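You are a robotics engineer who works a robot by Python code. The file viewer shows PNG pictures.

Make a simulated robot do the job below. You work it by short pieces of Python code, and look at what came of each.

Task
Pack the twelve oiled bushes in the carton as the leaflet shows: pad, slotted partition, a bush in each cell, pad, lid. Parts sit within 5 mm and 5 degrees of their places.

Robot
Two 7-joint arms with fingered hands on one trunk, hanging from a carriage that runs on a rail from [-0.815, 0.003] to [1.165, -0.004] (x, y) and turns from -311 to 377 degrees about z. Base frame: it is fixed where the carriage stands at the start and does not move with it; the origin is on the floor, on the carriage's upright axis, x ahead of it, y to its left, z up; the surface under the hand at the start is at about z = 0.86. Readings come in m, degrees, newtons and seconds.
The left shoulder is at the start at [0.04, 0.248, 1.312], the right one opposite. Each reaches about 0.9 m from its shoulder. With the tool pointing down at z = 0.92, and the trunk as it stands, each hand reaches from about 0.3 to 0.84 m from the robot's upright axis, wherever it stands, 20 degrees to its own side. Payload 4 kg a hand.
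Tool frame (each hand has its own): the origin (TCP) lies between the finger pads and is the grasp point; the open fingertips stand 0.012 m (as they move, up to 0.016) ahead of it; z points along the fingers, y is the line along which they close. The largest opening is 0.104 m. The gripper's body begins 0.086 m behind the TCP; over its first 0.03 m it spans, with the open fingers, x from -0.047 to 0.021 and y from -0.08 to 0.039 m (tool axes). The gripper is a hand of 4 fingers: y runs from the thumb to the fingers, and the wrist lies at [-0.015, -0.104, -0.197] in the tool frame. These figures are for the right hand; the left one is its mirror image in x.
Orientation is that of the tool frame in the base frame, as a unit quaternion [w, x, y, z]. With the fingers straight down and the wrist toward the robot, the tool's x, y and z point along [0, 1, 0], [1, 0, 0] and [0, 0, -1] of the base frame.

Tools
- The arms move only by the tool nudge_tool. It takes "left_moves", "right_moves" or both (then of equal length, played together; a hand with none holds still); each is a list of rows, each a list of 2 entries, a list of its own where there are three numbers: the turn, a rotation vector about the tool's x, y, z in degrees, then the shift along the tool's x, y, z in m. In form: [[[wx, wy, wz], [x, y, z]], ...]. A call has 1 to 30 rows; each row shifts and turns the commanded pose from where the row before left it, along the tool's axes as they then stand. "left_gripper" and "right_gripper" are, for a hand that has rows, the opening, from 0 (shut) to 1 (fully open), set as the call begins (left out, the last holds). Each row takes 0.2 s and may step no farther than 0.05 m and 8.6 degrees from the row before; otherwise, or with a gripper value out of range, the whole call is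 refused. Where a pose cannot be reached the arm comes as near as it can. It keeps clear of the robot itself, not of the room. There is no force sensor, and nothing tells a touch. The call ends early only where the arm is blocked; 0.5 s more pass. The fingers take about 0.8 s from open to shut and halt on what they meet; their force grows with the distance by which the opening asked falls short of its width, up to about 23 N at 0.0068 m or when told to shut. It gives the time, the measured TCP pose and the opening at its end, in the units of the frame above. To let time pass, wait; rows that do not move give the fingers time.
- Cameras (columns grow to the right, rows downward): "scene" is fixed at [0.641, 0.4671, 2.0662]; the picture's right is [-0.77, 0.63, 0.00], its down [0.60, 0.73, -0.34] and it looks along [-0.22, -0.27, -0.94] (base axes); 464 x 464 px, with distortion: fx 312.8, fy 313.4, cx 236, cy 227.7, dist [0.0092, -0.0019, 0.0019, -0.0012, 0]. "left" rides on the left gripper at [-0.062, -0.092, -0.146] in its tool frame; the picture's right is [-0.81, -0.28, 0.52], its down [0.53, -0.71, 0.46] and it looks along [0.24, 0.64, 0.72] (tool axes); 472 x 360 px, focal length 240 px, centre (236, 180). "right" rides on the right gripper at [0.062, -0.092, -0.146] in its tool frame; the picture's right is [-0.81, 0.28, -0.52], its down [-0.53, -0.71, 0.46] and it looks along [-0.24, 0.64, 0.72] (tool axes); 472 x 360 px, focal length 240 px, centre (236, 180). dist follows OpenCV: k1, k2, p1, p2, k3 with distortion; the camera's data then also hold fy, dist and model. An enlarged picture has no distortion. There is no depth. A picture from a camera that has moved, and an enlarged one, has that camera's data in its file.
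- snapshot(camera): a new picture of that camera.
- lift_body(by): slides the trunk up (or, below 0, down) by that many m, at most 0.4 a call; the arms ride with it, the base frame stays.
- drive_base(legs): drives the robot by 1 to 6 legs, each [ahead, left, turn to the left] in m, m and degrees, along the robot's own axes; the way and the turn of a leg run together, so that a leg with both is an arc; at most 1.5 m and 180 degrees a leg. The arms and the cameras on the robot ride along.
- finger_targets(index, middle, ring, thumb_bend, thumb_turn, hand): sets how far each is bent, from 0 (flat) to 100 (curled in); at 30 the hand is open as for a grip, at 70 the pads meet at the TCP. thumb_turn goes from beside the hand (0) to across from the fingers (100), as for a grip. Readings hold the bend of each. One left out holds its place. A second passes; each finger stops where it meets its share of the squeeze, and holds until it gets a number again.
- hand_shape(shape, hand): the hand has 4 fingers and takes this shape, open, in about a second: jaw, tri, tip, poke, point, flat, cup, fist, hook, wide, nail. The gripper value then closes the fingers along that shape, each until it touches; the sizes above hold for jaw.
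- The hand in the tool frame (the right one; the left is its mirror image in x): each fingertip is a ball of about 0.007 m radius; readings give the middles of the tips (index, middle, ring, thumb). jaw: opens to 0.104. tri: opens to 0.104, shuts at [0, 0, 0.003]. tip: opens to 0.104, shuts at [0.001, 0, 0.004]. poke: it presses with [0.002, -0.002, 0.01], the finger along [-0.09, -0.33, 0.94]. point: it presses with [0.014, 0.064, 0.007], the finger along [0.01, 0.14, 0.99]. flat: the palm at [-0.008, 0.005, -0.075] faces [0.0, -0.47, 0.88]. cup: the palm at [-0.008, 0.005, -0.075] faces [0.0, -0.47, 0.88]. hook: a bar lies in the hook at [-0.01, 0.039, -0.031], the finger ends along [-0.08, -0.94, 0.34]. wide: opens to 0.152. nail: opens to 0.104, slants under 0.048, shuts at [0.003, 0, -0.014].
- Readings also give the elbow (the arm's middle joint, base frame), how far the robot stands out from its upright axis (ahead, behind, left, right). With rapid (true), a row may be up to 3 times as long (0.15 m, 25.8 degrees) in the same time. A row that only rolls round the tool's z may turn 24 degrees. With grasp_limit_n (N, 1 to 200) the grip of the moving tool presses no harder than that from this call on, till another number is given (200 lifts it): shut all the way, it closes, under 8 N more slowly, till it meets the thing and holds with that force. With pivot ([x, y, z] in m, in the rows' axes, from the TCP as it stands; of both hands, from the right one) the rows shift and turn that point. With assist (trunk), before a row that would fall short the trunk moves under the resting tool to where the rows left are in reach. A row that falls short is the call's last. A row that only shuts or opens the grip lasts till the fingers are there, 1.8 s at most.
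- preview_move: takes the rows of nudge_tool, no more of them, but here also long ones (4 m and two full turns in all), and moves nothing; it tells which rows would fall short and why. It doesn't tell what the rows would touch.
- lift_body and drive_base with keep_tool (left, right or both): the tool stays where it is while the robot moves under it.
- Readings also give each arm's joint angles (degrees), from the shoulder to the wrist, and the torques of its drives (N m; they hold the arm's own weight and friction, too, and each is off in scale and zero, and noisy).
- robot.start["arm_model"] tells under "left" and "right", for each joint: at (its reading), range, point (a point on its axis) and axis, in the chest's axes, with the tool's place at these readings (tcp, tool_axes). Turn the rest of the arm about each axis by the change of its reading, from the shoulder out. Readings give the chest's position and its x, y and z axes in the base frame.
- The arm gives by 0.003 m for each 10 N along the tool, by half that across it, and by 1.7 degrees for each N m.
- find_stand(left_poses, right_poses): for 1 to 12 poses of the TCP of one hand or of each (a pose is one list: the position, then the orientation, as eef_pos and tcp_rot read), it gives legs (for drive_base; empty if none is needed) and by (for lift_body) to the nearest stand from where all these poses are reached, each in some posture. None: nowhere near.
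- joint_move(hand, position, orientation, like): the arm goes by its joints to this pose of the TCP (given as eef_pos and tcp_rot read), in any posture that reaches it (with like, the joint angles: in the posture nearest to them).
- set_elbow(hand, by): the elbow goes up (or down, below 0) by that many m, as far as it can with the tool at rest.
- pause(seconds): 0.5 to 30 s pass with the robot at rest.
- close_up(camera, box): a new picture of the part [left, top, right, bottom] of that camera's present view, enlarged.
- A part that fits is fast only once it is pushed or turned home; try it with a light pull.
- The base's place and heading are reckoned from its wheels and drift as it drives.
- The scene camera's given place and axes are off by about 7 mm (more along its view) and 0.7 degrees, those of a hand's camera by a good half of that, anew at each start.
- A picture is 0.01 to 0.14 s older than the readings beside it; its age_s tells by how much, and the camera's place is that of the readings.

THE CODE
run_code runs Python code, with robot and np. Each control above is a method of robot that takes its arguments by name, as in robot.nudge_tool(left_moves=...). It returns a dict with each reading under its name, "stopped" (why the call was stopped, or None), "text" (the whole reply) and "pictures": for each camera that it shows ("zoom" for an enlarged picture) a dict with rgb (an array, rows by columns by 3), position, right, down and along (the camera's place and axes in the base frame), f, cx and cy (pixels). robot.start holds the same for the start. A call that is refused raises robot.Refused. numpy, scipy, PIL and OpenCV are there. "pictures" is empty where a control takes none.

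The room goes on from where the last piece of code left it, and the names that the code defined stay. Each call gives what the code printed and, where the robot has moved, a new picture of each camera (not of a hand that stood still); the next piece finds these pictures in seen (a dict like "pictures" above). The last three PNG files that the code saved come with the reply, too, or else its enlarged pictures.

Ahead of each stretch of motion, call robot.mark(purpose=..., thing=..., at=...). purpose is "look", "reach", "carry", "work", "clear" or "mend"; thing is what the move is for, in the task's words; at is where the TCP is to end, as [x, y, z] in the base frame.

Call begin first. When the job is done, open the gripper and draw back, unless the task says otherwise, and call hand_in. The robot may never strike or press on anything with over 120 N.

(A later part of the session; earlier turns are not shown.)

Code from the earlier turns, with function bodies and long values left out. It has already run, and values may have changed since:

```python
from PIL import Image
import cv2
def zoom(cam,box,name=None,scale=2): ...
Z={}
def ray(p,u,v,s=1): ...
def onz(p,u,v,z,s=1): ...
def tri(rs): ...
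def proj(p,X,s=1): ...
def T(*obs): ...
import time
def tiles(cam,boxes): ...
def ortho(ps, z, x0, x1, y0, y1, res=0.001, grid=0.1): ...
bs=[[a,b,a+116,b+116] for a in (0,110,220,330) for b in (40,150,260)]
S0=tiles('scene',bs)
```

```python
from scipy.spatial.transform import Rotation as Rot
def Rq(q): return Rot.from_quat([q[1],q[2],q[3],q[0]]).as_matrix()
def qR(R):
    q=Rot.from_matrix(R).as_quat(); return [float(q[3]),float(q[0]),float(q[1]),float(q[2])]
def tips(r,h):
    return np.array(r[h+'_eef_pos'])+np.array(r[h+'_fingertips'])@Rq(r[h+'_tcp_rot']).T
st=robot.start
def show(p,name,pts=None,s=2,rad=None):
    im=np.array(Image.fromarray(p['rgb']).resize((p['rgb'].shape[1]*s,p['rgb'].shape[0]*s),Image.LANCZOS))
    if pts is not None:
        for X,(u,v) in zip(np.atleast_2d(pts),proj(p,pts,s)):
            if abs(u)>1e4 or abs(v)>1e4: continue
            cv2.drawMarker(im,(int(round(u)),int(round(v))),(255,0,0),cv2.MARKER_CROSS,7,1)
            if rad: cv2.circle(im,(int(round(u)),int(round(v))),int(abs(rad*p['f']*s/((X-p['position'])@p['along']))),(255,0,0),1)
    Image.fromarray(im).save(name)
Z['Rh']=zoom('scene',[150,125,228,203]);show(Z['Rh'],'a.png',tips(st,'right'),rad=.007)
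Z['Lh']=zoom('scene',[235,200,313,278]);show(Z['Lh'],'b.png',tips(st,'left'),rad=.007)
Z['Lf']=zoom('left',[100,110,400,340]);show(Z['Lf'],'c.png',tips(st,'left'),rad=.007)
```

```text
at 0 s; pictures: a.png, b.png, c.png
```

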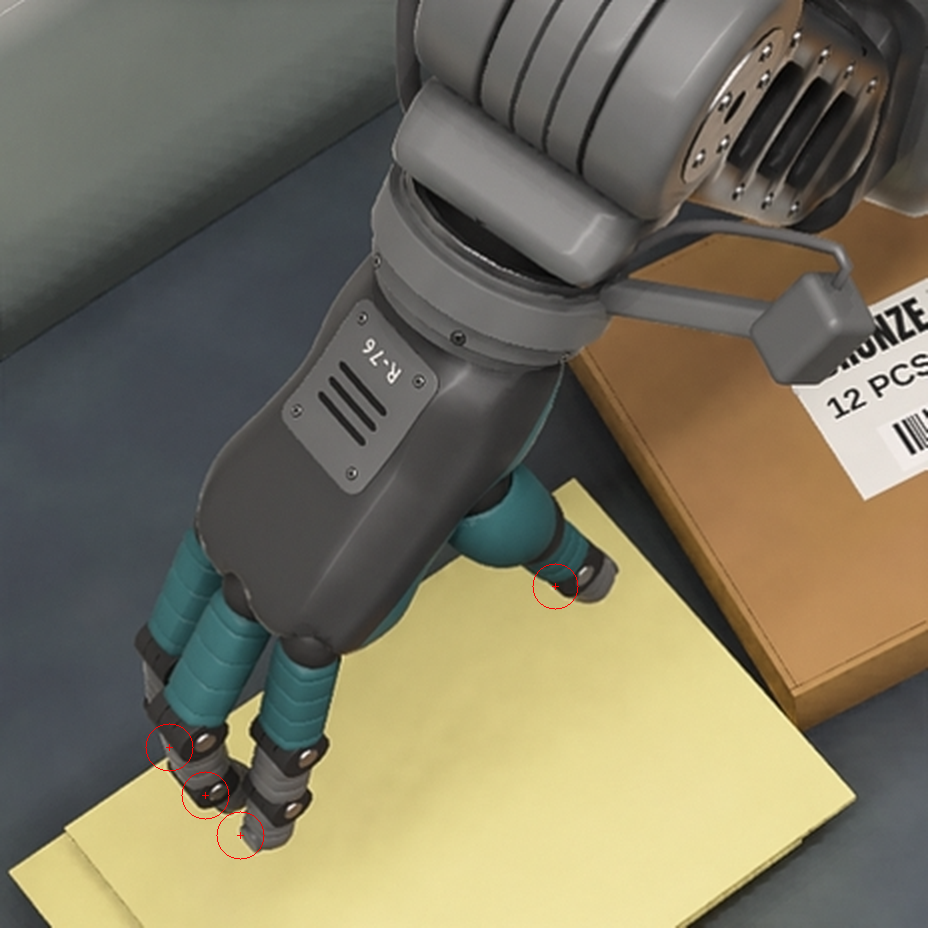

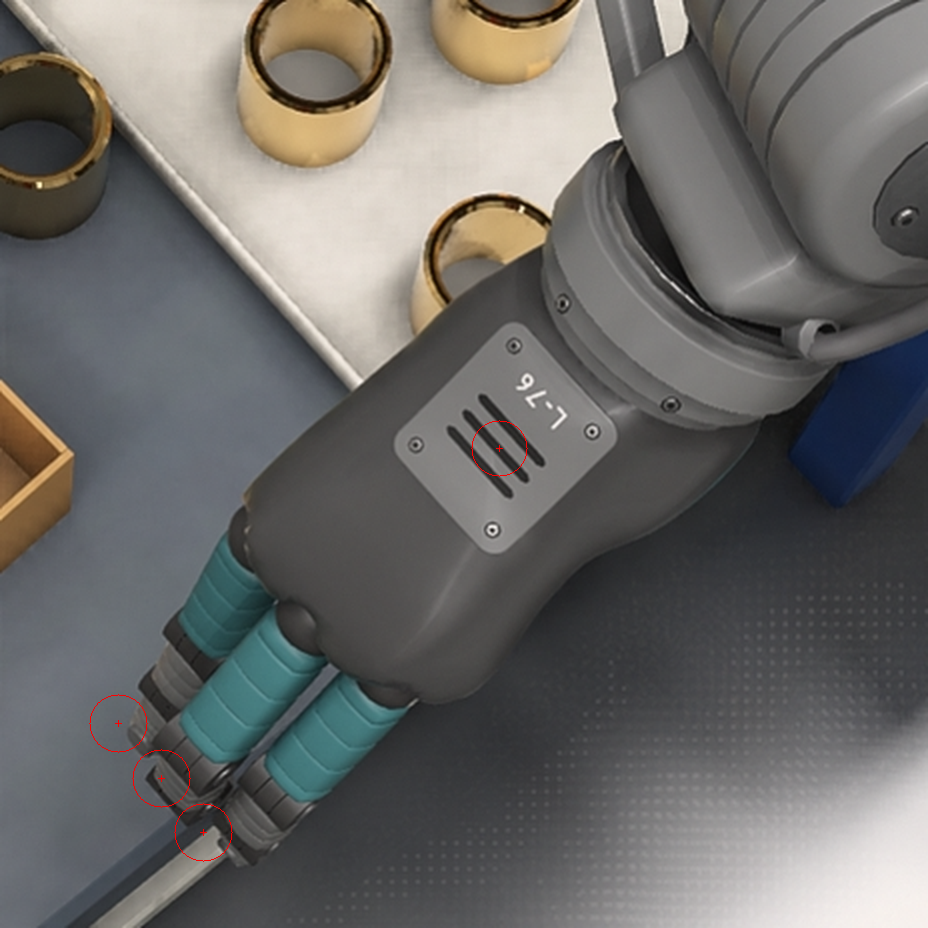

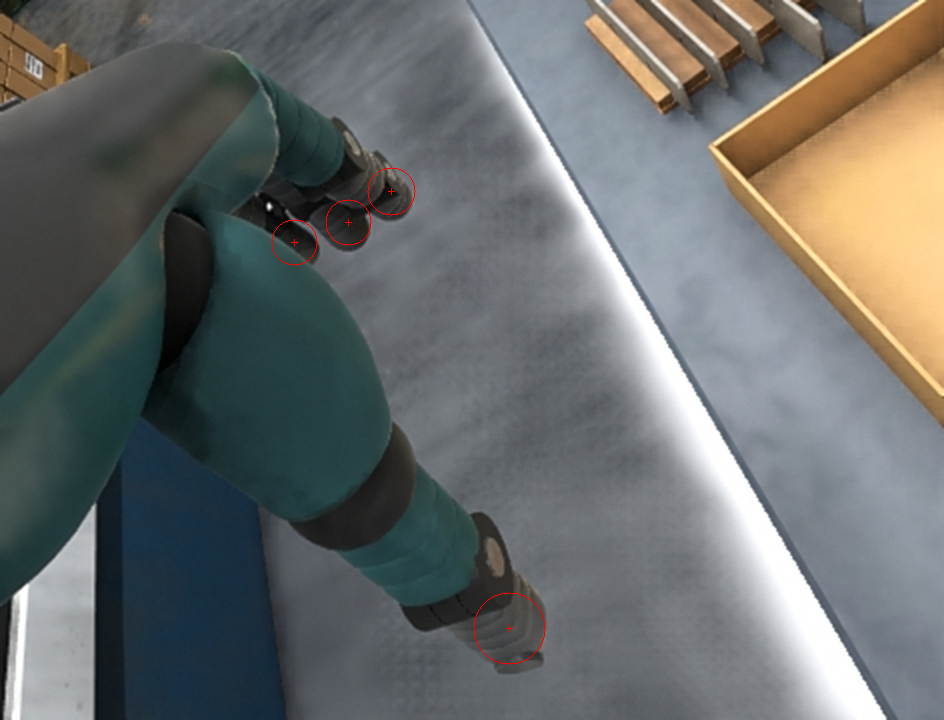

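```python
from scipy.optimize import least_squares
AM=robot.start['arm_model']
def rotm(a,t):
    K=np.array([[0,-a[2],a[1]],[a[2],0,-a[0]],[-a[1],a[0],0]]);return np.eye(3)+np.sin(t)*K+(1-np.cos(t))*K@K
class Arm:
    def __init__(s,h):
        m=AM[h];s.h=h;s.q0=np.array(m['at']);s.lim=np.array(m['range']);s.P=np.array(m['point']);s.A=np.array(m['axis']);s.A/=np.linalg.norm(s.A,axis=1)[:,None]
        s.t0=np.array(m['tcp']);s.R0=np.array(m['tool_axes']).T
    def fk(s,q,full=False):
        R=np.eye(3);t=np.zeros(3);Ps=[];As=[]
        for i in range(7):
            Ps.append(R@s.P[i]+t);As.append(R@s.A[i])
            Ri=rotm(s.A[i],np.radians(q[i]-s.q0[i]));t=t+R@(s.P[i]-Ri@s.P[i]);R=R@Ri
        p=R@s.t0+t;Rt=R@s.R0
        return (p,Rt,np.array(Ps),np.array(As)) if full else (p,Rt)
    def ik(s,p,R,q,iters=80,center=0.0,marg=2):
        q=np.array(q,float);lo=s.lim[:,0]+marg;hi=s.lim[:,1]-marg;q=np.clip(q,lo,hi);mid=(lo+hi)/2;half=(hi-lo)/2
        for it in range(iters):
            pc,Rc,Ps,As=s.fk(q,True)
            e=np.r_[p-pc,0.3*Rot.from_matrix(R@Rc.T).as_rotvec()]
            J=np.vstack([np.cross(As,pc-Ps).T,0.3*As.T])
            g=-center*((q-mid)/half)**5 if it<iters-15 else np.zeros(7)
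            if np.linalg.norm(e)<1e-5 and (center==0 or it>=iters-15): break
            free=np.ones(7)
            for k in range(3):
                Jf=J*free;Jp=Jf.T@np.linalg.inv(Jf@Jf.T+1e-4*np.eye(6))
                dq=Jp@e+(np.eye(7)-Jp@Jf)@(g*free)
                bad=((q<=lo+1e-6)&(dq<0))|((q>=hi-1e-6)&(dq>0))
                if not bad.any():break
                free[bad]=0
            dq=np.degrees(dq*free);n=np.abs(dq).max()
            if n>15:dq*=15/n
            q=np.clip(q+dq,lo,hi)
        pc,Rc=s.fk(q)
        return q,np.linalg.norm(p-pc)+0.3*np.linalg.norm(Rot.from_matrix(R@Rc.T).as_rotvec())
ARM={h:Arm(h) for h in ('left','right')}
def Rz(d): return Rot.from_euler('z',d,degrees=True).as_matrix()
def tochest(p,R,bx=0,hd=0,cz=1.3134):
    Q=Rz(hd).T;return Q@(np.array(p)-[bx,0,cz]),Q@R
DOWN=np.array([[0,1,0],[1,0,0],[0,0,-1.]]).T
def down(yaw): return Rz(yaw)@DOWN   # yaw = heading of the tool's y (thumb -> fingers)
def supi(yaw,al):  # fingers below, thumb on top, pointing along heading yaw, al degrees below level
    a=np.radians(al);z=np.array([np.cos(a),0,-np.sin(a)]);y=np.array([-np.sin(a),0,-np.cos(a)])
    return Rz(yaw)@np.stack([np.cross(y,z),y,z],1)
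rng=np.random.default_rng(0)
def sols(h,p,R,bx=0,hd=0,cz=1.3134,n=12):
    a=ARM[h];pc,Rc=tochest(p,R,bx,hd,cz);out=[]
    for k in range(n):
        q0=a.q0 if k==0 else a.lim[:,0]+rng.random(7)*(a.lim[:,1]-a.lim[:,0])
        q,e=a.ik(pc,Rc,q0,center=0.3)
        if e<1e-3 and not any(np.abs(q-o).max()<25 for o in out): out.append(q)
    return out
def margin(h,q): a=ARM[h];return min((q-a.lim[:,0]).min(),(a.lim[:,1]-q).min())
def desc(h,q,bx=0,hd=0,cz=1.3134):
    p,R,Ps,As=ARM[h].fk(q,True);el=Rz(hd)@Ps[3]+[bx,0,cz]
    return '%s m=%.0f elbow %s'%(np.round(q).astype(int),margin(h,q),np.round(el,2))
for h in ARM:
    p,R,Ps,As=ARM[h].fk(ARM[h].q0,True);print(np.linalg.norm(Ps[3]-Ps[1]),np.linalg.norm(Ps[5]-Ps[3]))
for cz in (1.3134,1.42,1.52):
  for h in ('right','left'):
    for nm,p,R in [('pick',[.325,-.045,.9],supi(-15,22)),('place',[.42,.16,.95],supi(-11,22))]:
        for q in sols(h,p,R,cz=cz): print(cz,h,nm,desc(h,q,cz=cz))
```

```text
0.3259032525152211 0.35285222119181847
0.3259097267649433 0.35283992121073826
1.3134 right pick [  27   23  -86  122   -2 -107  -81] m=8 elbow [ 0.18 -0.34  1.04]
1.3134 right pick [ -12    9  -55  122  -34  -95 -117] m=20 elbow [-0.01 -0.27  0.99]
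1.3134 right pick [-28  -4 -45 122 134  83  48] m=19 elbow [-0.09 -0.2   1.02]
1.3134 right place [  64  -13 -100   83   36  -95  -69] m=10 elbow [ 0.31 -0.15  1.17]
1.3134 right place [  76  -16 -110   83 -130   87  120] m=7 elbow [ 0.33 -0.13  1.23]
1.3134 right place [ 16 -21 -61  83 154  99  68] m=2 elbow [ 0.13 -0.11  1.04]
1.3134 left pick [  19   19  -81  120   -7  -92 -113] m=23 elbow [0.15 0.32 1.02]
1.3134 left pick [  74    6 -124  120 -153   83  117] m=11 elbow [0.35 0.26 1.21]
1.3134 left place [-25 -17 -10 135 -12 -81 164] m=6 elbow [-0.06  0.15  1.02]
1.3134 left place [  53   58  -93  135 -159   72   77] m=5 elbow [0.2  0.51 1.2 ]
1.42 right pick [  3  18 -70 106 -22 -87 -93] m=28 elbow [ 0.07 -0.32  1.1 ]
1.42 right pick [  59   10 -126  106 -158   87  137] m=6 elbow [ 0.31 -0.28  1.24]
1.42 right pick [-25  -2 -41 106 136  70  59] m=21 elbow [-0.08 -0.22  1.12]
1.42 right place [ 36 -14 -87  69   5 -88 -84] m=9 elbow [ 0.22 -0.14  1.17]
1.42 right place [  61  -18 -114   69 -142   80  117] m=5 elbow [ 0.3  -0.12  1.26]
1.42 right place [ 11 -21 -59  69 150  83  73] m=2 elbow [ 0.11 -0.11  1.14]
1.42 left pick [  23   19  -91  104   -8  -78 -102] m=37 elbow [0.16 0.33 1.13]
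1.42 left pick [  64    3 -131  104 -162   74  120] m=2 elbow [0.32 0.24 1.26]
1.42 left pick [-23   0 -45 104 147  61  33] m=17 elbow [-0.07  0.22  1.11]
1.42 left place [-28 -17  -4 121  -8 -63 162] m=6 elbow [-0.08  0.15  1.13]
1.42 left place [  29   52  -80  121    8  -63 -109] m=23 elbow [0.15 0.49 1.23]
1.52 right pick [  5  15 -73  86 -23 -74 -85] m=38 elbow [ 0.08 -0.3   1.2 ]
1.52 right pick [  50    4 -131   86 -162   76  139] m=2 elbow [ 0.28 -0.25  1.3 ]
1.52 right place [ 28 -21 -84  45  -6 -71 -84] m=2 elbow [ 0.18 -0.1   1.26]
1.52 left pick [  13   14  -85   84  -17  -62 -102] m=37 elbow [0.12 0.3  1.21]
1.52 left place [-24 -18   2 103  -5 -48 157] m=5 elbow [-0.06  0.15  1.23]
1.52 left place [  21   44  -79  103   -1  -52 -107] m=41 elbow [0.14 0.45 1.29]
at 0 s; pictures: none, as the robot has not moved
```

```python
Z['b1']=zoom('scene',[255,115,355,215],'a.png')
Z['b2']=zoom('scene',[225,160,315,250],'b.png')
Z['Ltray']=zoom('left',[372,285,472,360],'c.png')
```

```text
at 0 s; pictures: a.png, b.png, c.png
```

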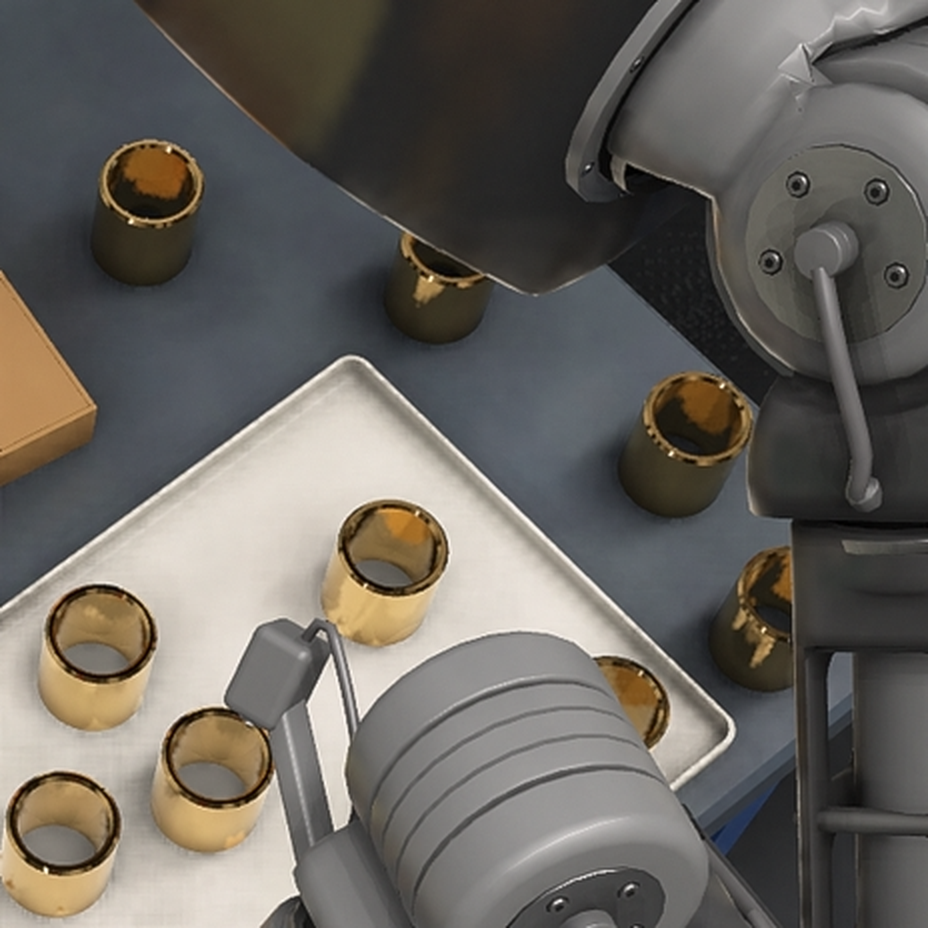

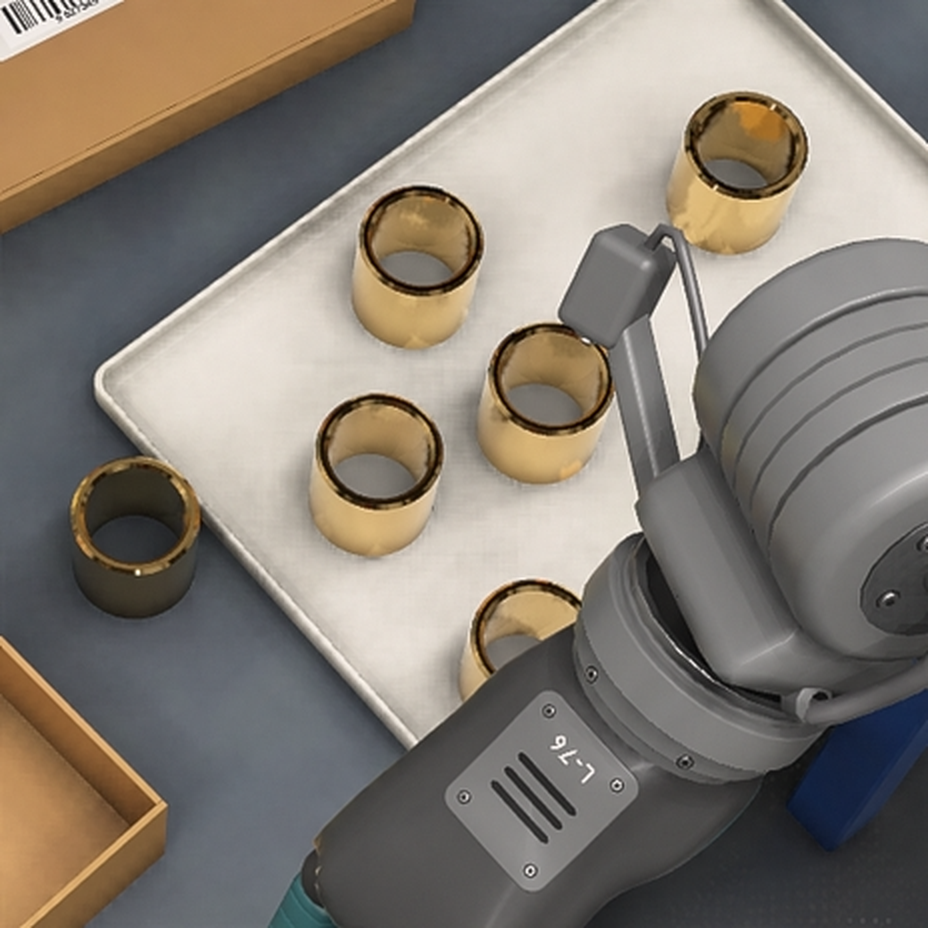

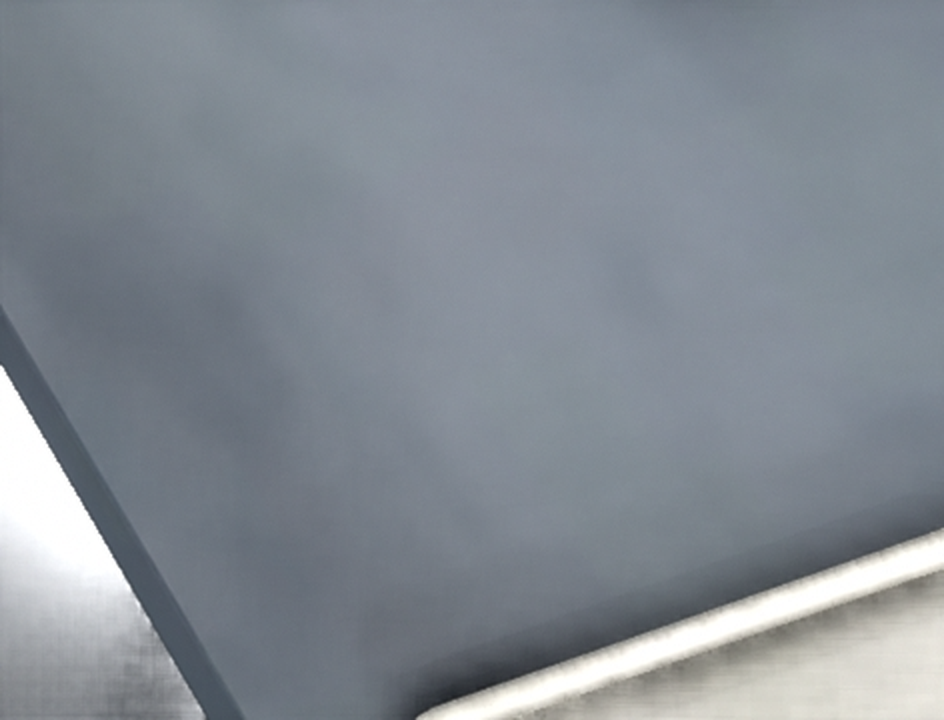

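```python
B0=[onz(Z[k],u,v,z,2) for k,u,v,z in [('b2',135,517,.912),('b2',379,451,.915),('b2',421,240,.915),('b2',550,379,.915),('b2',745,145,.915),('b2',533,636,.915),('b1',151,183,.912),('b1',448,240,.912),('b1',698,419,.912),('b1',788,594,.912),('b1',613,706,.915)]]
print(np.array(B0))
print('OD',np.linalg.norm(onz(Z['b2'],315,451,.915,2)-onz(Z['b2'],443,451,.915,2)))
def best(h,p,Rs,bx,hd,cz,q0=None):
    a=ARM[h];b=(-1,None,None)
    for i,R in enumerate(Rs):
        pc,Rc=tochest(p,R,bx,hd,cz)
        q,e=a.ik(pc,Rc,[10,15,-30,90,0,-80,0] if q0 is None else q0,iters=40,center=0.3)
        if e<1e-3:
            m=margin(h,q)
            if m>b[0]:b=(m,i,q)
    return b
t=time.time()
stg={'pad':[([.325,-.045,.9],supi(-8,22)),([.42,.16,.95],supi(-5,22))],
 'long':[([.778,.076,.9],down(93)),([.776,.106,.98],down(93)),([.513,.082,.9],down(93)),([.51,.138,.98],down(93))],
 'short':[([.771,.195,.9],down(93)),([.771,.195,1.0],down(93)),([.455,.106,.91],down(3.7)),([.455,.106,1.0],down(3.7)),([.567,.113,.91],down(3.7))]}
for bx,hd in [(0,0),(0,20),(.1,0),(.1,20),(.15,20),(.2,20),(.15,35),(.2,35),(.25,35),(.25,50)]:
  for cz in (1.35,1.45,1.53):
    print(bx,hd,cz,{k:[int(best('right',p,[R],bx,hd,cz,[10,15,-70,100,-20,-85,-90] if k=='pad' else None)[0]) for p,R in v] for k,v in stg.items()})
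print(time.time()-t)
```

```text
[[ 0.3194  0.0879  0.912 ]
 [ 0.2286  0.1277  0.915 ]
 [ 0.1548  0.0683  0.915 ]
 [ 0.1561  0.1469  0.915 ]
 [ 0.0247  0.1191  0.915 ]
 [ 0.2339  0.2237  0.915 ]
 [-0.0234 -0.0984  0.912 ]
 [-0.1105  0.0145  0.912 ]
 [-0.132   0.1584  0.912 ]
 [-0.0983  0.2484  0.912 ]
 [ 0.0037  0.2391  0.915 ]]
OD 0.05006122287736429
0 0 1.35 {'pad': [22, 12], 'long': [-1, -1, 29, 25], 'short': [-1, -1, 22, 19, 19]}
0 0 1.45 {'pad': [35, 10], 'long': [-1, -1, 21, 21], 'short': [-1, -1, 21, 22, 13]}
0 0 1.53 {'pad': [39, 4], 'long': [-1, -1, -1, 12], 'short': [-1, -1, 17, 21, -1]}
0 20 1.35 {'pad': [16, 10], 'long': [-1, -1, 47, 42], 'short': [-1, -1, 28, 17, 30]}
0 20 1.45 {'pad': [31, 24], 'long': [-1, -1, 44, 42], 'short': [-1, -1, 30, 28, 29]}
0 20 1.53 {'pad': [41, 22], 'long': [-1, -1, 38, 38], 'short': [-1, -1, 28, 30, 26]}
0.1 0 1.35 {'pad': [19, 10], 'long': [-1, -1, 37, 32], 'short': [-1, -1, 21, 15, 21]}
0.1 0 1.45 {'pad': [34, 12], 'long': [-1, -1, 32, 29], 'short': [-1, -1, 23, 21, 20]}
0.1 0 1.53 {'pad': [41, 9], 'long': [-1, -1, 26, 25], 'short': [-1, -1, 21, 23, 15]}
0.1 20 1.35 {'pad': [15, 11], 'long': [35, 37, 35, 33], 'short': [-1, 24, 25, 17, 28]}
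0.1 20 1.45 {'pad': [29, 20], 'long': [-1, 23, 48, 44], 'short': [-1, -1, 29, 26, 30]}
0.1 20 1.53 {'pad': [37, 20], 'long': [-1, -1, 44, 42], 'short': [-1, -1, 28, 29, 28]}
0.15 20 1.35 {'pad': [17, 11], 'long': [42, 41, 28, 25], 'short': [26, 32, 24, 15, 26]}
0.15 20 1.45 {'pad': [29, 18], 'long': [33, 37, 43, 37], 'short': [-1, 26, 29, 25, 29]}
0.15 20 1.53 {'pad': [36, 18], 'long': [-1, 27, 46, 43], 'short': [-1, -1, 28, 28, 28]}
0.2 20 1.35 {'pad': [20, 9], 'long': [46, 41, 22, 19], 'short': [32, 37, 23, 13, 25]}
0.2 20 1.45 {'pad': [28, 15], 'long': [40, 42, 37, 31], 'short': [23, 32, 28, 24, 28]}
0.2 20 1.53 {'pad': [35, 15], 'long': [25, 36, 48, 43], 'short': [-1, 26, 28, 28, 28]}
0.15 35 1.35 {'pad': [16, 12], 'long': [47, 42, 18, 14], 'short': [46, 41, 17, 7, 23]}
0.15 35 1.45 {'pad': [25, 19], 'long': [53, 49, 34, 26], 'short': [39, 46, 31, 18, 33]}
0.15 35 1.53 {'pad': [32, 23], 'long': [36, 49, 49, 39], 'short': [-1, 41, 31, 31, 33]}
0.2 35 1.35 {'pad': [18, 10], 'long': [49, 43, 13, 8], 'short': [48, 41, 17, 7, 20]}
0.2 35 1.45 {'pad': [24, 17], 'long': [55, 51, 29, 21], 'short': [43, 48, 30, 18, 32]}
0.2 35 1.53 {'pad': [30, 19], 'long': [49, 52, 45, 34], 'short': [35, 44, 30, 30, 32]}
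0.25 35 1.35 {'pad': [17, 8], 'long': [42, 36, 9, 4], 'short': [50, 42, 18, 8, 18]}
0.25 35 1.45 {'pad': [23, 14], 'long': [57, 47, 26, 18], 'short': [45, 50, 29, 20, 31]}
0.25 35 1.53 {'pad': [29, 16], 'long': [52, 55, 41, 31], 'short': [39, 46, 29, 29, 31]}
0.25 50 1.35 {'pad': [14, 8], 'long': [32, 24, 2, -1], 'short': [40, 30, 14, 3, 11]}
0.25 50 1.45 {'pad': [20, 15], 'long': [47, 36, 20, 10], 'short': [55, 40, 28, 15, 27]}
0.25 50 1.53 {'pad': [26, 19], 'long': [58, 48, 36, 24], 'short': [54, 52, 30, 28, 33]}
5.276726484298706
at 0 s; pictures: none, as the robot has not moved
```

```python
from scipy.spatial.transform import Slerp
LAST=dict(robot.start)
def upd(r):
    for k,v in r.items():
        if k not in('pictures',): LAST[k]=v
    return r
def pose(h,r=None):
    r=r or LAST
    return np.array(r[h+'_eef_pos'],float),Rq(r[h+'_tcp_rot'])
CMD={h:pose(h) for h in ARM}
def rows_from(start,poses):
    p,R=start;rows=[]
    for p1,R1 in poses:
        rows.append([[float(x) for x in Rot.from_matrix(R.T@R1).as_rotvec(degrees=True)],[float(x) for x in R.T@(np.array(p1)-p)]]);p,R=np.array(p1,float),R1
    return rows
def dense(start,wps,blend=0.0):
    # wps: (pos,R,max step m[,max step deg]); corners are rounded over 'blend' rows
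    p,R=start;P=[np.array(p,float)];Rs=[R];t=[0.]
    for w in wps:
        p1=np.array(w[0],float);R1=w[1] if w[1] is not None else Rs[-1];sm=w[2] if len(w)>2 else .04;sd=w[3] if len(w)>3 else 8.
        n=max(np.linalg.norm(p1-P[-1])/sm,np.degrees(np.linalg.norm(Rot.from_matrix(Rs[-1].T@R1).as_rotvec()))/sd,1e-3)
        P.append(p1);Rs.append(R1);t.append(t[-1]+n)
    N=max(1,int(np.ceil(t[-1]+blend-1e-6)));t=np.array(t);P=np.array(P);sl=Slerp(t,Rot.from_matrix(Rs));out=[]
    for i in range(1,N+1):
        c=i*(t[-1]+blend)/N
        ts=np.clip(c-np.linspace(0,blend,9),0,t[-1]) if blend else np.array([min(c,t[-1])])
        out.append((np.array([np.interp(ts,t,P[:,k]).mean() for k in range(3)]),sl(ts).mean().as_matrix()))
    out[-1]=(P[-1],Rs[-1])
    return out
def state(h):
    p,R=pose(h);pc,Rc=CMD[h]
    print(h,'t=%.1f'%LAST['time'],'pos',p,'err mm',np.round((p-pc)*1e3,1),'deg',np.round(Rot.from_matrix(R@Rc.T).as_rotvec(degrees=True),2),'w',LAST[h+'_gripper_width'],'q',LAST[h+'_joint angles'],'elbow',LAST[h+'_elbow'],'chest',LAST['chest position'],'stopped',LAST['stopped'])
def play(h,poses,grip=None,quiet=False,**kw):
    r=None
    for i in range(0,len(poses),30):
        ps=poses[i:i+30];a={h+'_moves':rows_from(CMD[h],ps)}
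        if grip is not None and i==0:a[h+'_gripper']=float(grip)
        r=upd(robot.nudge_tool(**a,**kw));CMD[h]=ps[-1]
        if r['stopped']:
            print('STOPPED',r['text']);CMD[h]=pose(h);break
    if not quiet:state(h)
    return r
def go(h,wps,grip=None,blend=0.,**kw): return play(h,dense(CMD[h],wps,blend),grip,**kw)
def prev(h,poses,start=None):
    r=robot.preview_move(**{h+'_moves':rows_from(start or CMD[h],poses)});print(r['text']);return r
a=ARM['right'];cz=1.45
q0,e=a.ik(*tochest(*pose('right'),cz=cz),a.q0,center=.2);print(q0,e)
q1,e=a.ik(*tochest([.295,-.045,.95],supi(-8,22),cz=cz),[3,18,-70,100,-22,-87,-93],center=.2);print(q1,e)
Rr=Rot.from_matrix(supi(-8,22)@pose('right')[1].T).as_rotvec(degrees=True);print(Rr,np.linalg.norm(Rr))
for s in np.linspace(0,1,7):
    p,R=a.fk(q0+(q1-q0)*s);print(p+[0,0,cz],R[:,2],R[:,1],'cam',p+[0,0,cz]+R@[.062,-.092,-.146],R@[-.24,.64,.72])
r=robot.preview_move(right_moves=[[[0,0,30],[0.05,0,0.05]]]);print(r)
```

```text
[ 13.522   10.4855 -39.6207 119.6587  -7.1037 -94.9857  39.5975] 1.837817103784608e-07
[  -5.3848   20.7951  -66.5871  113.6181  -27.0287  -85.0449 -103.0103] 1.1709352798324062e-07
[-96.7705   6.5961 143.6671] 173.34439053608386
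[ 0.4577 -0.0447  1.1068] [-0.0014  0.0014 -1.    ] [ 1.      0.0014 -0.0014] cam [0.3658 0.017  1.253 ] [ 0.6393 -0.2381 -0.7212]
[ 0.429  -0.0561  1.0675] [ 0.0307 -0.3099 -0.9503] [ 0.9276  0.3629 -0.0884] cam [0.3161 0.0103 1.1959] [ 0.7051 -0.2018 -0.6691]
[ 0.403  -0.0673  1.0359] [ 0.1682 -0.5472 -0.8199] [ 0.7185  0.6375 -0.2781] cam [ 0.2705 -0.0124  1.1501] [ 0.7429 -0.1162 -0.6482]
[ 0.3795 -0.0738  1.0106] [ 0.3821 -0.6549 -0.652 ] [ 0.4105  0.7524 -0.5152] cam [ 0.2346 -0.043   1.1188] [ 0.7365 -0.007  -0.6657]
[ 0.3561 -0.0726  0.9895] [ 0.62   -0.6073 -0.4968] [ 0.072   0.6746 -0.7347] cam [ 0.2105 -0.072   1.101 ] [ 0.68    0.0952 -0.717 ]
[ 0.3292 -0.0625  0.9699] [ 0.8182 -0.4163 -0.3966] [-0.2136  0.4203 -0.8819] cam [ 0.1964 -0.0904  1.0931] [ 0.5805  0.1627 -0.7888]
[ 0.295 -0.045  0.95 ] [ 0.9182 -0.129  -0.3746] [-0.371   0.0521 -0.9272] cam [ 0.1864 -0.0924  1.09  ] [ 0.4571  0.1781 -0.8631]
{'stopped': None, 'text': "right hand would fall short: row 1 (row 1: the arm would meet the robot's body; short by 0.038 m and 16.0 degrees; another posture of the arm reaches the last pose; with assist the robot looks for a place from which the rows are in reach)\nright fingertips at the last pose, as now bent (base frame): [[0.511, -0.018, 1.054], [0.503, -0.033, 1.053], [0.494, -0.048, 1.057], [0.406, 0.035, 1.055]]", 'right hand would fall short': "row 1 (row 1: the arm would meet the robot's body; short by 0.038 m and 16.0 degrees; another posture of the arm reaches the last pose; with assist the robot looks for a place from which the rows are in reach)", 'right fingertips at the last pose, as now bent (base frame)': [[0.511, -0.018, 1.054], [0.503, -0.033, 1.053], [0.494, -0.048, 1.057], [0.406, 0.035, 1.055]], 'pictures': {}}
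at 0 s; pictures: scene
```

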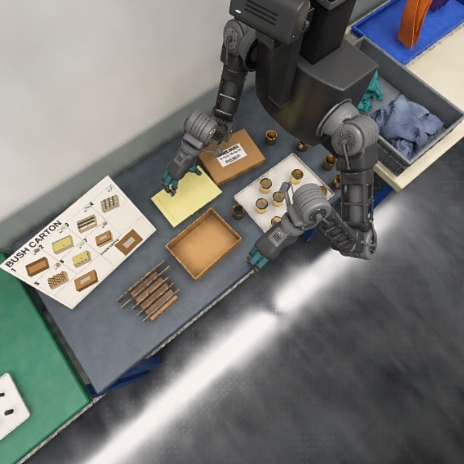

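```python
robot.mark(purpose='reach',thing='pad',at=[.322,-.048,.9])
r=upd(robot.lift_body(by=0.15,keep_tool='both'));print(r['text'])
for h in ARM: state(h)
cz=LAST['chest position'][2]
q0=np.array(LAST['right_joint angles'])
q1,e=a.ik(*tochest([.285,-.042,.96],supi(-8,22),cz=cz),[3,18,-70,100,-22,-87,-93],center=.2);print(q1,e)
path1=[]
for s in np.linspace(0,1,25)[1:]:
    p,R=a.fk(q0+(q1-q0)*s);path1.append((p+[0,0,cz],R))
prev('right',path1+[(np.array([.322,-.048,.9]),supi(-8,22)),(np.array([.322,-.048,1.0]),supi(-8,5)),(np.array([.42,.16,1.0]),supi(-5,10)),(np.array([.42,.16,.95]),supi(-5,22))])
```

```text
time: 2.7
left_eef_pos: [0.4234, 0.3195, 1.1945]
left_tcp_rot: [-0.001, 0.707, 0.707, 0.0]
left_gripper_width: 0.1038
left_shape: jaw
left_bend: [30.0, 30.0, 30.0, 30.0, 97.0]
left_fingertips: [[-0.0057, 0.0583, 0.0029], [0.011, 0.0589, 0.0043], [0.0281, 0.0603, -0.0002], [0.0008, -0.059, 0.0017]]
left_joint angles: [-6.2, 37.8, 8.8, 137.9, 33.2, -91.2, 22.0]
left_joint torques: [7.31, 8.38, 4.97, 5.49, -0.21, 0.53, 0.07]
left_elbow: [0.0403, 0.4535, 1.207]
right_eef_pos: [0.4565, -0.0444, 1.1071]
right_tcp_rot: [-0.001, 0.707, 0.708, 0.0]
right_gripper_width: 0.1034
right_shape: jaw
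right_bend: [30.0, 30.0, 30.0, 30.0, 97.0]
right_fingertips: [[0.0065, 0.0587, 0.003], [-0.0113, 0.0587, 0.0047], [-0.0279, 0.0587, 0.0], [-0.0006, -0.0592, 0.0022]]
right_joint angles: [6.0, 2.0, -33.6, 118.7, -15.0, -91.2, 30.1]
right_joint torques: [8.74, -3.14, 0.62, 6.87, -0.12, 0.72, -0.18]
right_elbow: [0.0986, -0.2417, 1.1402]
trunk travel left (down, up): [-0.584, 0.179]
robot x, y, heading: [0.0007, -0.0003, 0.2]
stands out: [0.533, 0.094, 0.53, 0.317]
chest position: [-0.0009, -0.0003, 1.4612]
chest axes: [[1.0, 0.0, 0.0], [0.0, 1.0, 0.0], [0.0, 0.0, 1.0]]
left t=2.7 pos [0.4234 0.3195 1.1945] err mm [-0.7 -0.1 -1. ] deg [0.08 0.08 0.  ] w 0.1038 q [-6.2, 37.8, 8.8, 137.9, 33.2, -91.2, 22.0] elbow [0.0403, 0.4535, 1.207] chest [-0.0009, -0.0003, 1.4612] stopped None
right t=2.7 pos [ 0.4565 -0.0444  1.1071] err mm [-1.2  0.3  0.3] deg [0. 0. 0.] w 0.1034 q [6.0, 2.0, -33.6, 118.7, -15.0, -91.2, 30.1] elbow [0.0986, -0.2417, 1.1402] chest [-0.0009, -0.0003, 1.4612] stopped None
[  -7.1294   20.265   -66.621   113.6092  -28.854   -84.85   -103.0125] 1.1625424340927969e-07
every row is in reach
right fingertips at the last pose, as now bent (base frame): [[0.401, 0.156, 0.895], [0.403, 0.173, 0.894], [0.401, 0.19, 0.895], [0.444, 0.158, 1.004]]
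at 3 s; pictures: scene
```

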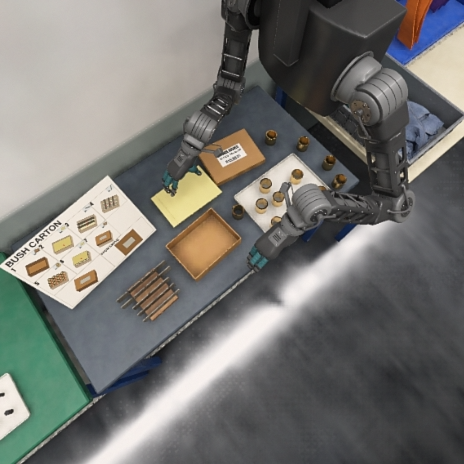

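```python
VIEWS={}
def grab(name,cam,n=3,boxes=None):
    full=robot.snapshot(camera=cam)['pictures'][cam]
    H,W=full['rgb'].shape[:2]
    if boxes is None:
        w,h=W/n,H/n
        boxes=[[int(i*w),int(j*h),int(np.ceil((i+1)*w)),int(np.ceil((j+1)*h))] for i in range(n) for j in range(n)]
    v=dict(cam=cam,full=full,tiles=tiles(cam,boxes),tcp=pose(cam) if cam!='scene' else None,tips=tips(LAST,cam) if cam!='scene' else None)
    VIEWS[name]=v;return v
def stitch(v,k=3):
    f=v['full'];H,W=f['rgb'].shape[:2]
    p={a:f[a] for a in('position','right','down','along')};p['f']=f['f']*k;p['cx']=(f['cx']+.5)*k-.5;p['cy']=(f['cy']+.5)*k-.5
    out=np.zeros((H*k,W*k,3),np.uint8);U,V=np.meshgrid(np.arange(W*k),np.arange(H*k))
    for t in v['tiles']:
        u=((U-p['cx'])/p['f']*t['f']+t['cx']).astype(np.float32);w=((V-p['cy'])/p['f']*t['f']+t['cy']).astype(np.float32)
        h_,w_=t['rgb'].shape[:2];m=(u>=-.5)&(u<=w_-.5)&(w>=-.5)&(w<=h_-.5)
        out[m]=cv2.remap(np.ascontiguousarray(t['rgb']),u,w,cv2.INTER_CUBIC,borderMode=cv2.BORDER_REPLICATE)[m]
    p['rgb']=out;return p
grab('R0','right');grab('L0','left')
play('right',path1[:8],grip=0.22)
grab('R1','right')
Image.fromarray(stitch(VIEWS['R1'])['rgb']).save('a.png')
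print(LAST['right_fingertips'],LAST['right_bend'])
```

```text
right t=4.8 pos [ 0.4003 -0.0595  1.0453] err mm [-0.8 -1.2  0.1] deg [ 0.01 -0.41 -0.15] w 0.0219 q [15.1, 19.3, -57.4, 117.1, -8.6, -92.7, 1.7] elbow [0.1356, -0.3298, 1.1621] chest [-0.0004, 0.0008, 1.4619] stopped None
[[0.0061, 0.0186, 0.0037], [-0.0112, 0.0183, 0.0032], [-0.0278, 0.0191, -0.0001], [-0.0002, -0.0184, 0.0029]] [61.0, 62.0, 61.0, 61.0, 100.0]
at 5 s; pictures: scene, right, a.png
```

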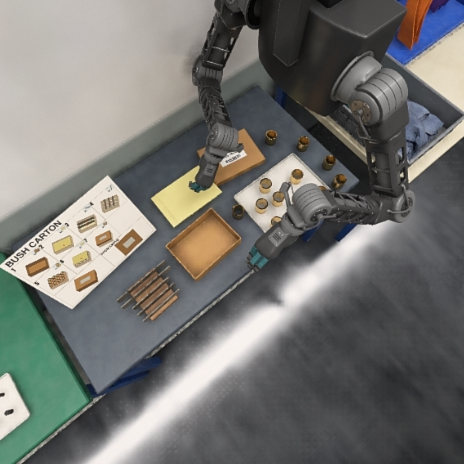

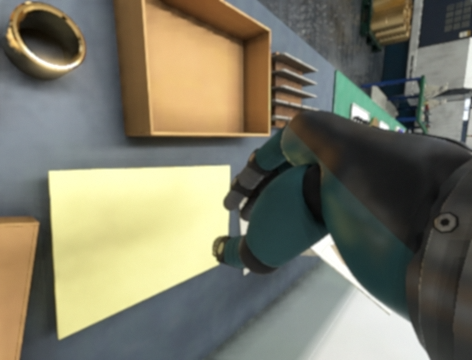

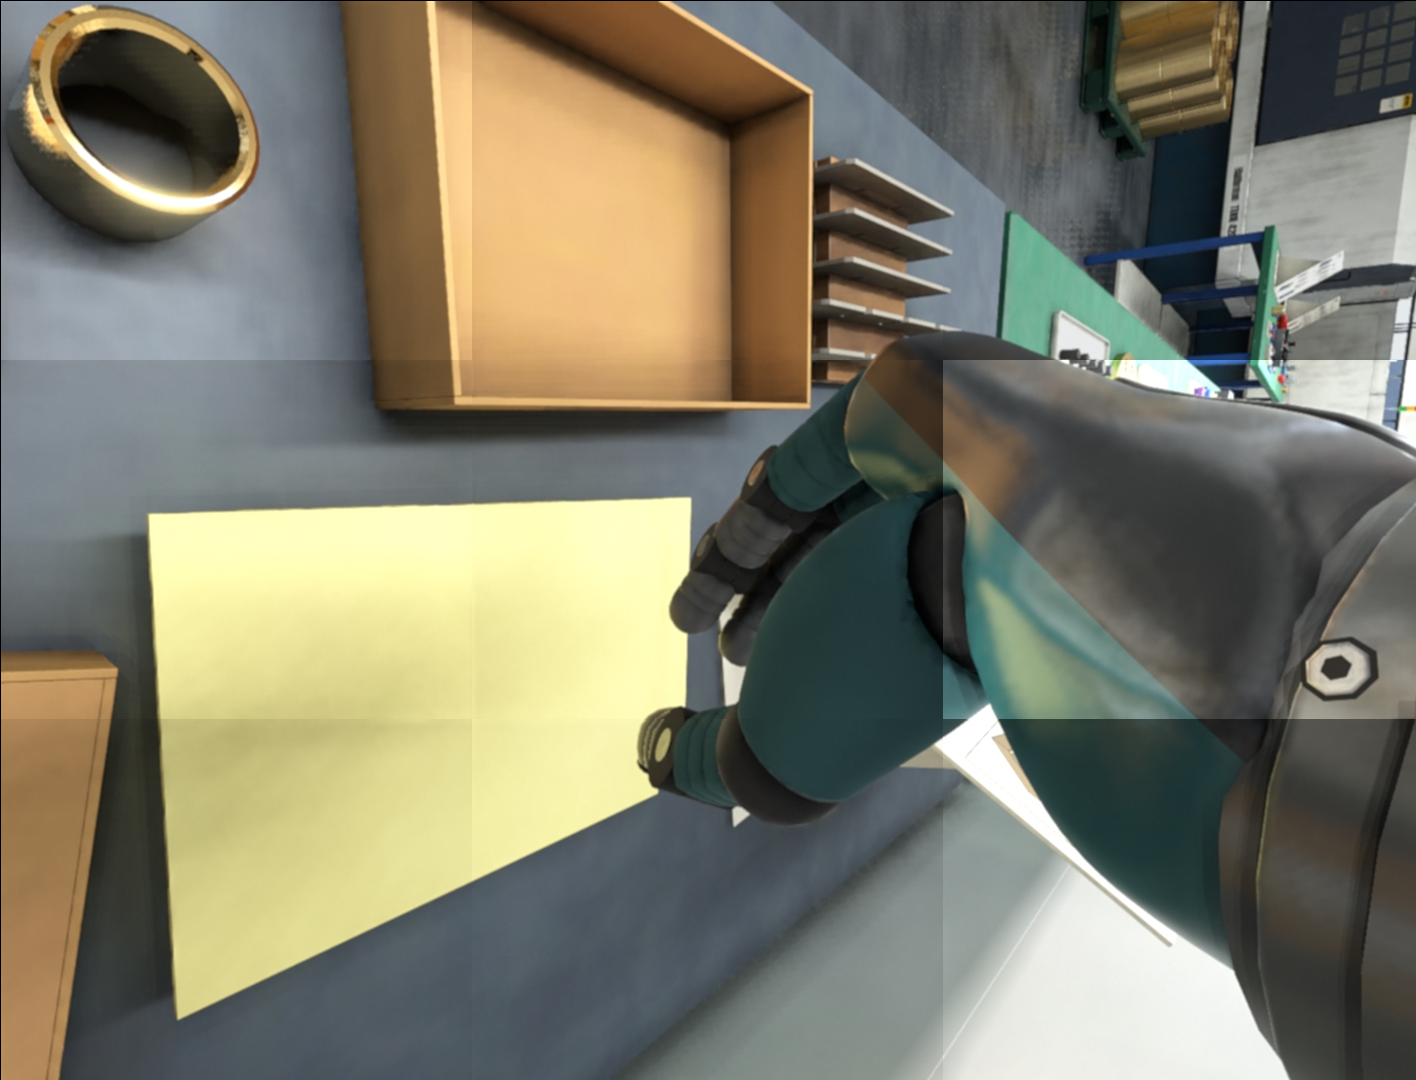

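```python
def ray(p,u,v,s=1):
    u=(u+0.5)/s; v=(v+0.5)/s
    x=(u-p['cx'])/p['f']; y=(v-p['cy'])/p.get('fy',p['f'])
    if p.get('dist') is not None:
        x,y=cv2.undistortPoints(np.array([[[x,y]]],float),np.eye(3),np.array(p['dist'],float))[0,0]
    d=np.array(p['right'])*x+np.array(p['down'])*y+np.array(p['along'])
    return np.array(p['position']),d/np.linalg.norm(d)
def proj(p,X,s=1):
    X=np.atleast_2d(X)-np.array(p['position'])
    z=X@np.array(p['along']);x=X@np.array(p['right'])/z;y=X@np.array(p['down'])/z
    if p.get('dist') is not None:
        k1,k2,p1,p2,k3=p['dist'];r2=x*x+y*y;k=1+k1*r2+k2*r2*r2+k3*r2**3
        x,y=x*k+2*p1*x*y+p2*(r2+2*x*x),y*k+p1*(r2+2*y*y)+2*p2*x*y
    return np.stack([(x*p['f']+p['cx'])*s-.5,(y*p.get('fy',p['f'])+p['cy'])*s-.5],1)
def stitch(v,k=3,box=None):
    f=v['full'];H,W=f['rgb'].shape[:2];box=box or [0,0,W,H]
    p={a:f[a] for a in('position','right','down','along')};p['f']=f['f']*k;p['cx']=(f['cx']-box[0])*k;p['cy']=(f['cy']-box[1])*k
    w0,h0=int((box[2]-box[0])*k),int((box[3]-box[1])*k)
    out=np.zeros((h0,w0,3),np.uint8);U,V=np.meshgrid(np.arange(w0)+.5,np.arange(h0)+.5)
    for t in v['tiles']:
        u=((U-p['cx'])/p['f']*t['f']+t['cx']-.5).astype(np.float32);w=((V-p['cy'])/p['f']*t['f']+t['cy']-.5).astype(np.float32)
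        h_,w_=t['rgb'].shape[:2];m=(u>=-1)&(u<=w_)&(w>=-1)&(w<=h_)
        out[m]=cv2.remap(np.ascontiguousarray(t['rgb']),u,w,cv2.INTER_CUBIC,borderMode=cv2.BORDER_REPLICATE)[m]
    p['rgb']=out;return p
play('right',path1[8:16])
grab('R2','right')
Image.fromarray(stitch(VIEWS['R2'])['rgb']).save('a.png')
play('right',path1[16:])
grab('R3','right')
Image.fromarray(stitch(VIEWS['R3'])['rgb']).save('b.png')
Z['Rh3']=zoom('scene',[180,125,258,203]);show(Z['Rh3'],'c.png',tips(LAST,'right'),rad=.007)
```

```text
STOPPED time: 7.4
left_eef_pos: [0.4231, 0.3194, 1.1946]
left_tcp_rot: [0.0, 0.707, 0.707, 0.0]
left_gripper_width: 0.1038
left_shape: jaw
left_bend: [30.0, 30.0, 30.0, 30.0, 97.0]
left_fingertips: [[-0.0057, 0.0583, 0.0029], [0.011, 0.0589, 0.0043], [0.0281, 0.0603, -0.0002], [0.0008, -0.059, 0.0017]]
left_joint angles: [-6.1, 37.9, 8.8, 138.0, 33.2, -91.2, 22.0]
left_joint torques: [5.97, 7.78, 5.28, 5.13, -0.36, 0.73, 0.06]
left_elbow: [0.0445, 0.4497, 1.2057]
right_eef_pos: [0.3632, -0.0432, 1.0139]
right_tcp_rot: [0.29, 0.038, 0.89, -0.349]
right_gripper_width: 0.0219
right_shape: jaw
right_bend: [61.0, 62.0, 61.0, 62.0, 100.0]
right_fingertips: [[0.0059, 0.0183, 0.0043], [-0.0112, 0.0183, 0.0032], [-0.0278, 0.0191, -0.0001], [-0.0002, -0.0184, 0.0029]]
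right_joint angles: [21.0, 20.3, -73.4, 114.0, -7.6, -94.2, -23.4]
right_joint torques: [7.95, -1.58, 3.48, 6.2, -0.31, 0.42, -0.16]
right_elbow: [0.1634, -0.3333, 1.1672]
right joints allow a turn about the tool's z of: [130.0, -140.0]
trunk travel left (down, up): [-0.584, 0.179]
robot x, y, heading: [0.0008, -0.0003, 0.2]
stands out: [0.5, 0.094, 0.53, 0.4]
chest position: [-0.0004, 0.0005, 1.4617]
chest axes: [[1.0, -0.0002, 0.0], [0.0002, 1.0, -0.0003], [0.0, 0.0003, 1.0]]
stopped in row 7 (right hand): the arm was blocked; the commanded pose is now the measured one
right t=7.4 pos [ 0.3632 -0.0432  1.0139] err mm [0. 0. 0.] deg [0. 0. 0.] w 0.0219 q [21.0, 20.3, -73.4, 114.0, -7.6, -94.2, -23.4] elbow [0.1634, -0.3333, 1.1672] chest [-0.0004, 0.0005, 1.4617] stopped stopped in row 7 (right hand): the arm was blocked; the commanded pose is now the measured one
Traceback (most recent call last):
  File "code15", line 29, in <module>
    play('right',path1[16:])
    ~~~~^^^^^^^^^^^^^^^^^^^^
  File "code12", line 39, in play
    r=upd(robot.nudge_tool(**a,**kw));CMD[h]=ps[-1]
          ~~~~~~~~~~~~~~~~^^^^^^^^^^
Refused: row 1 steps farther than a row can; nothing moved
at 7 s; pictures: scene, right, a.png
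```

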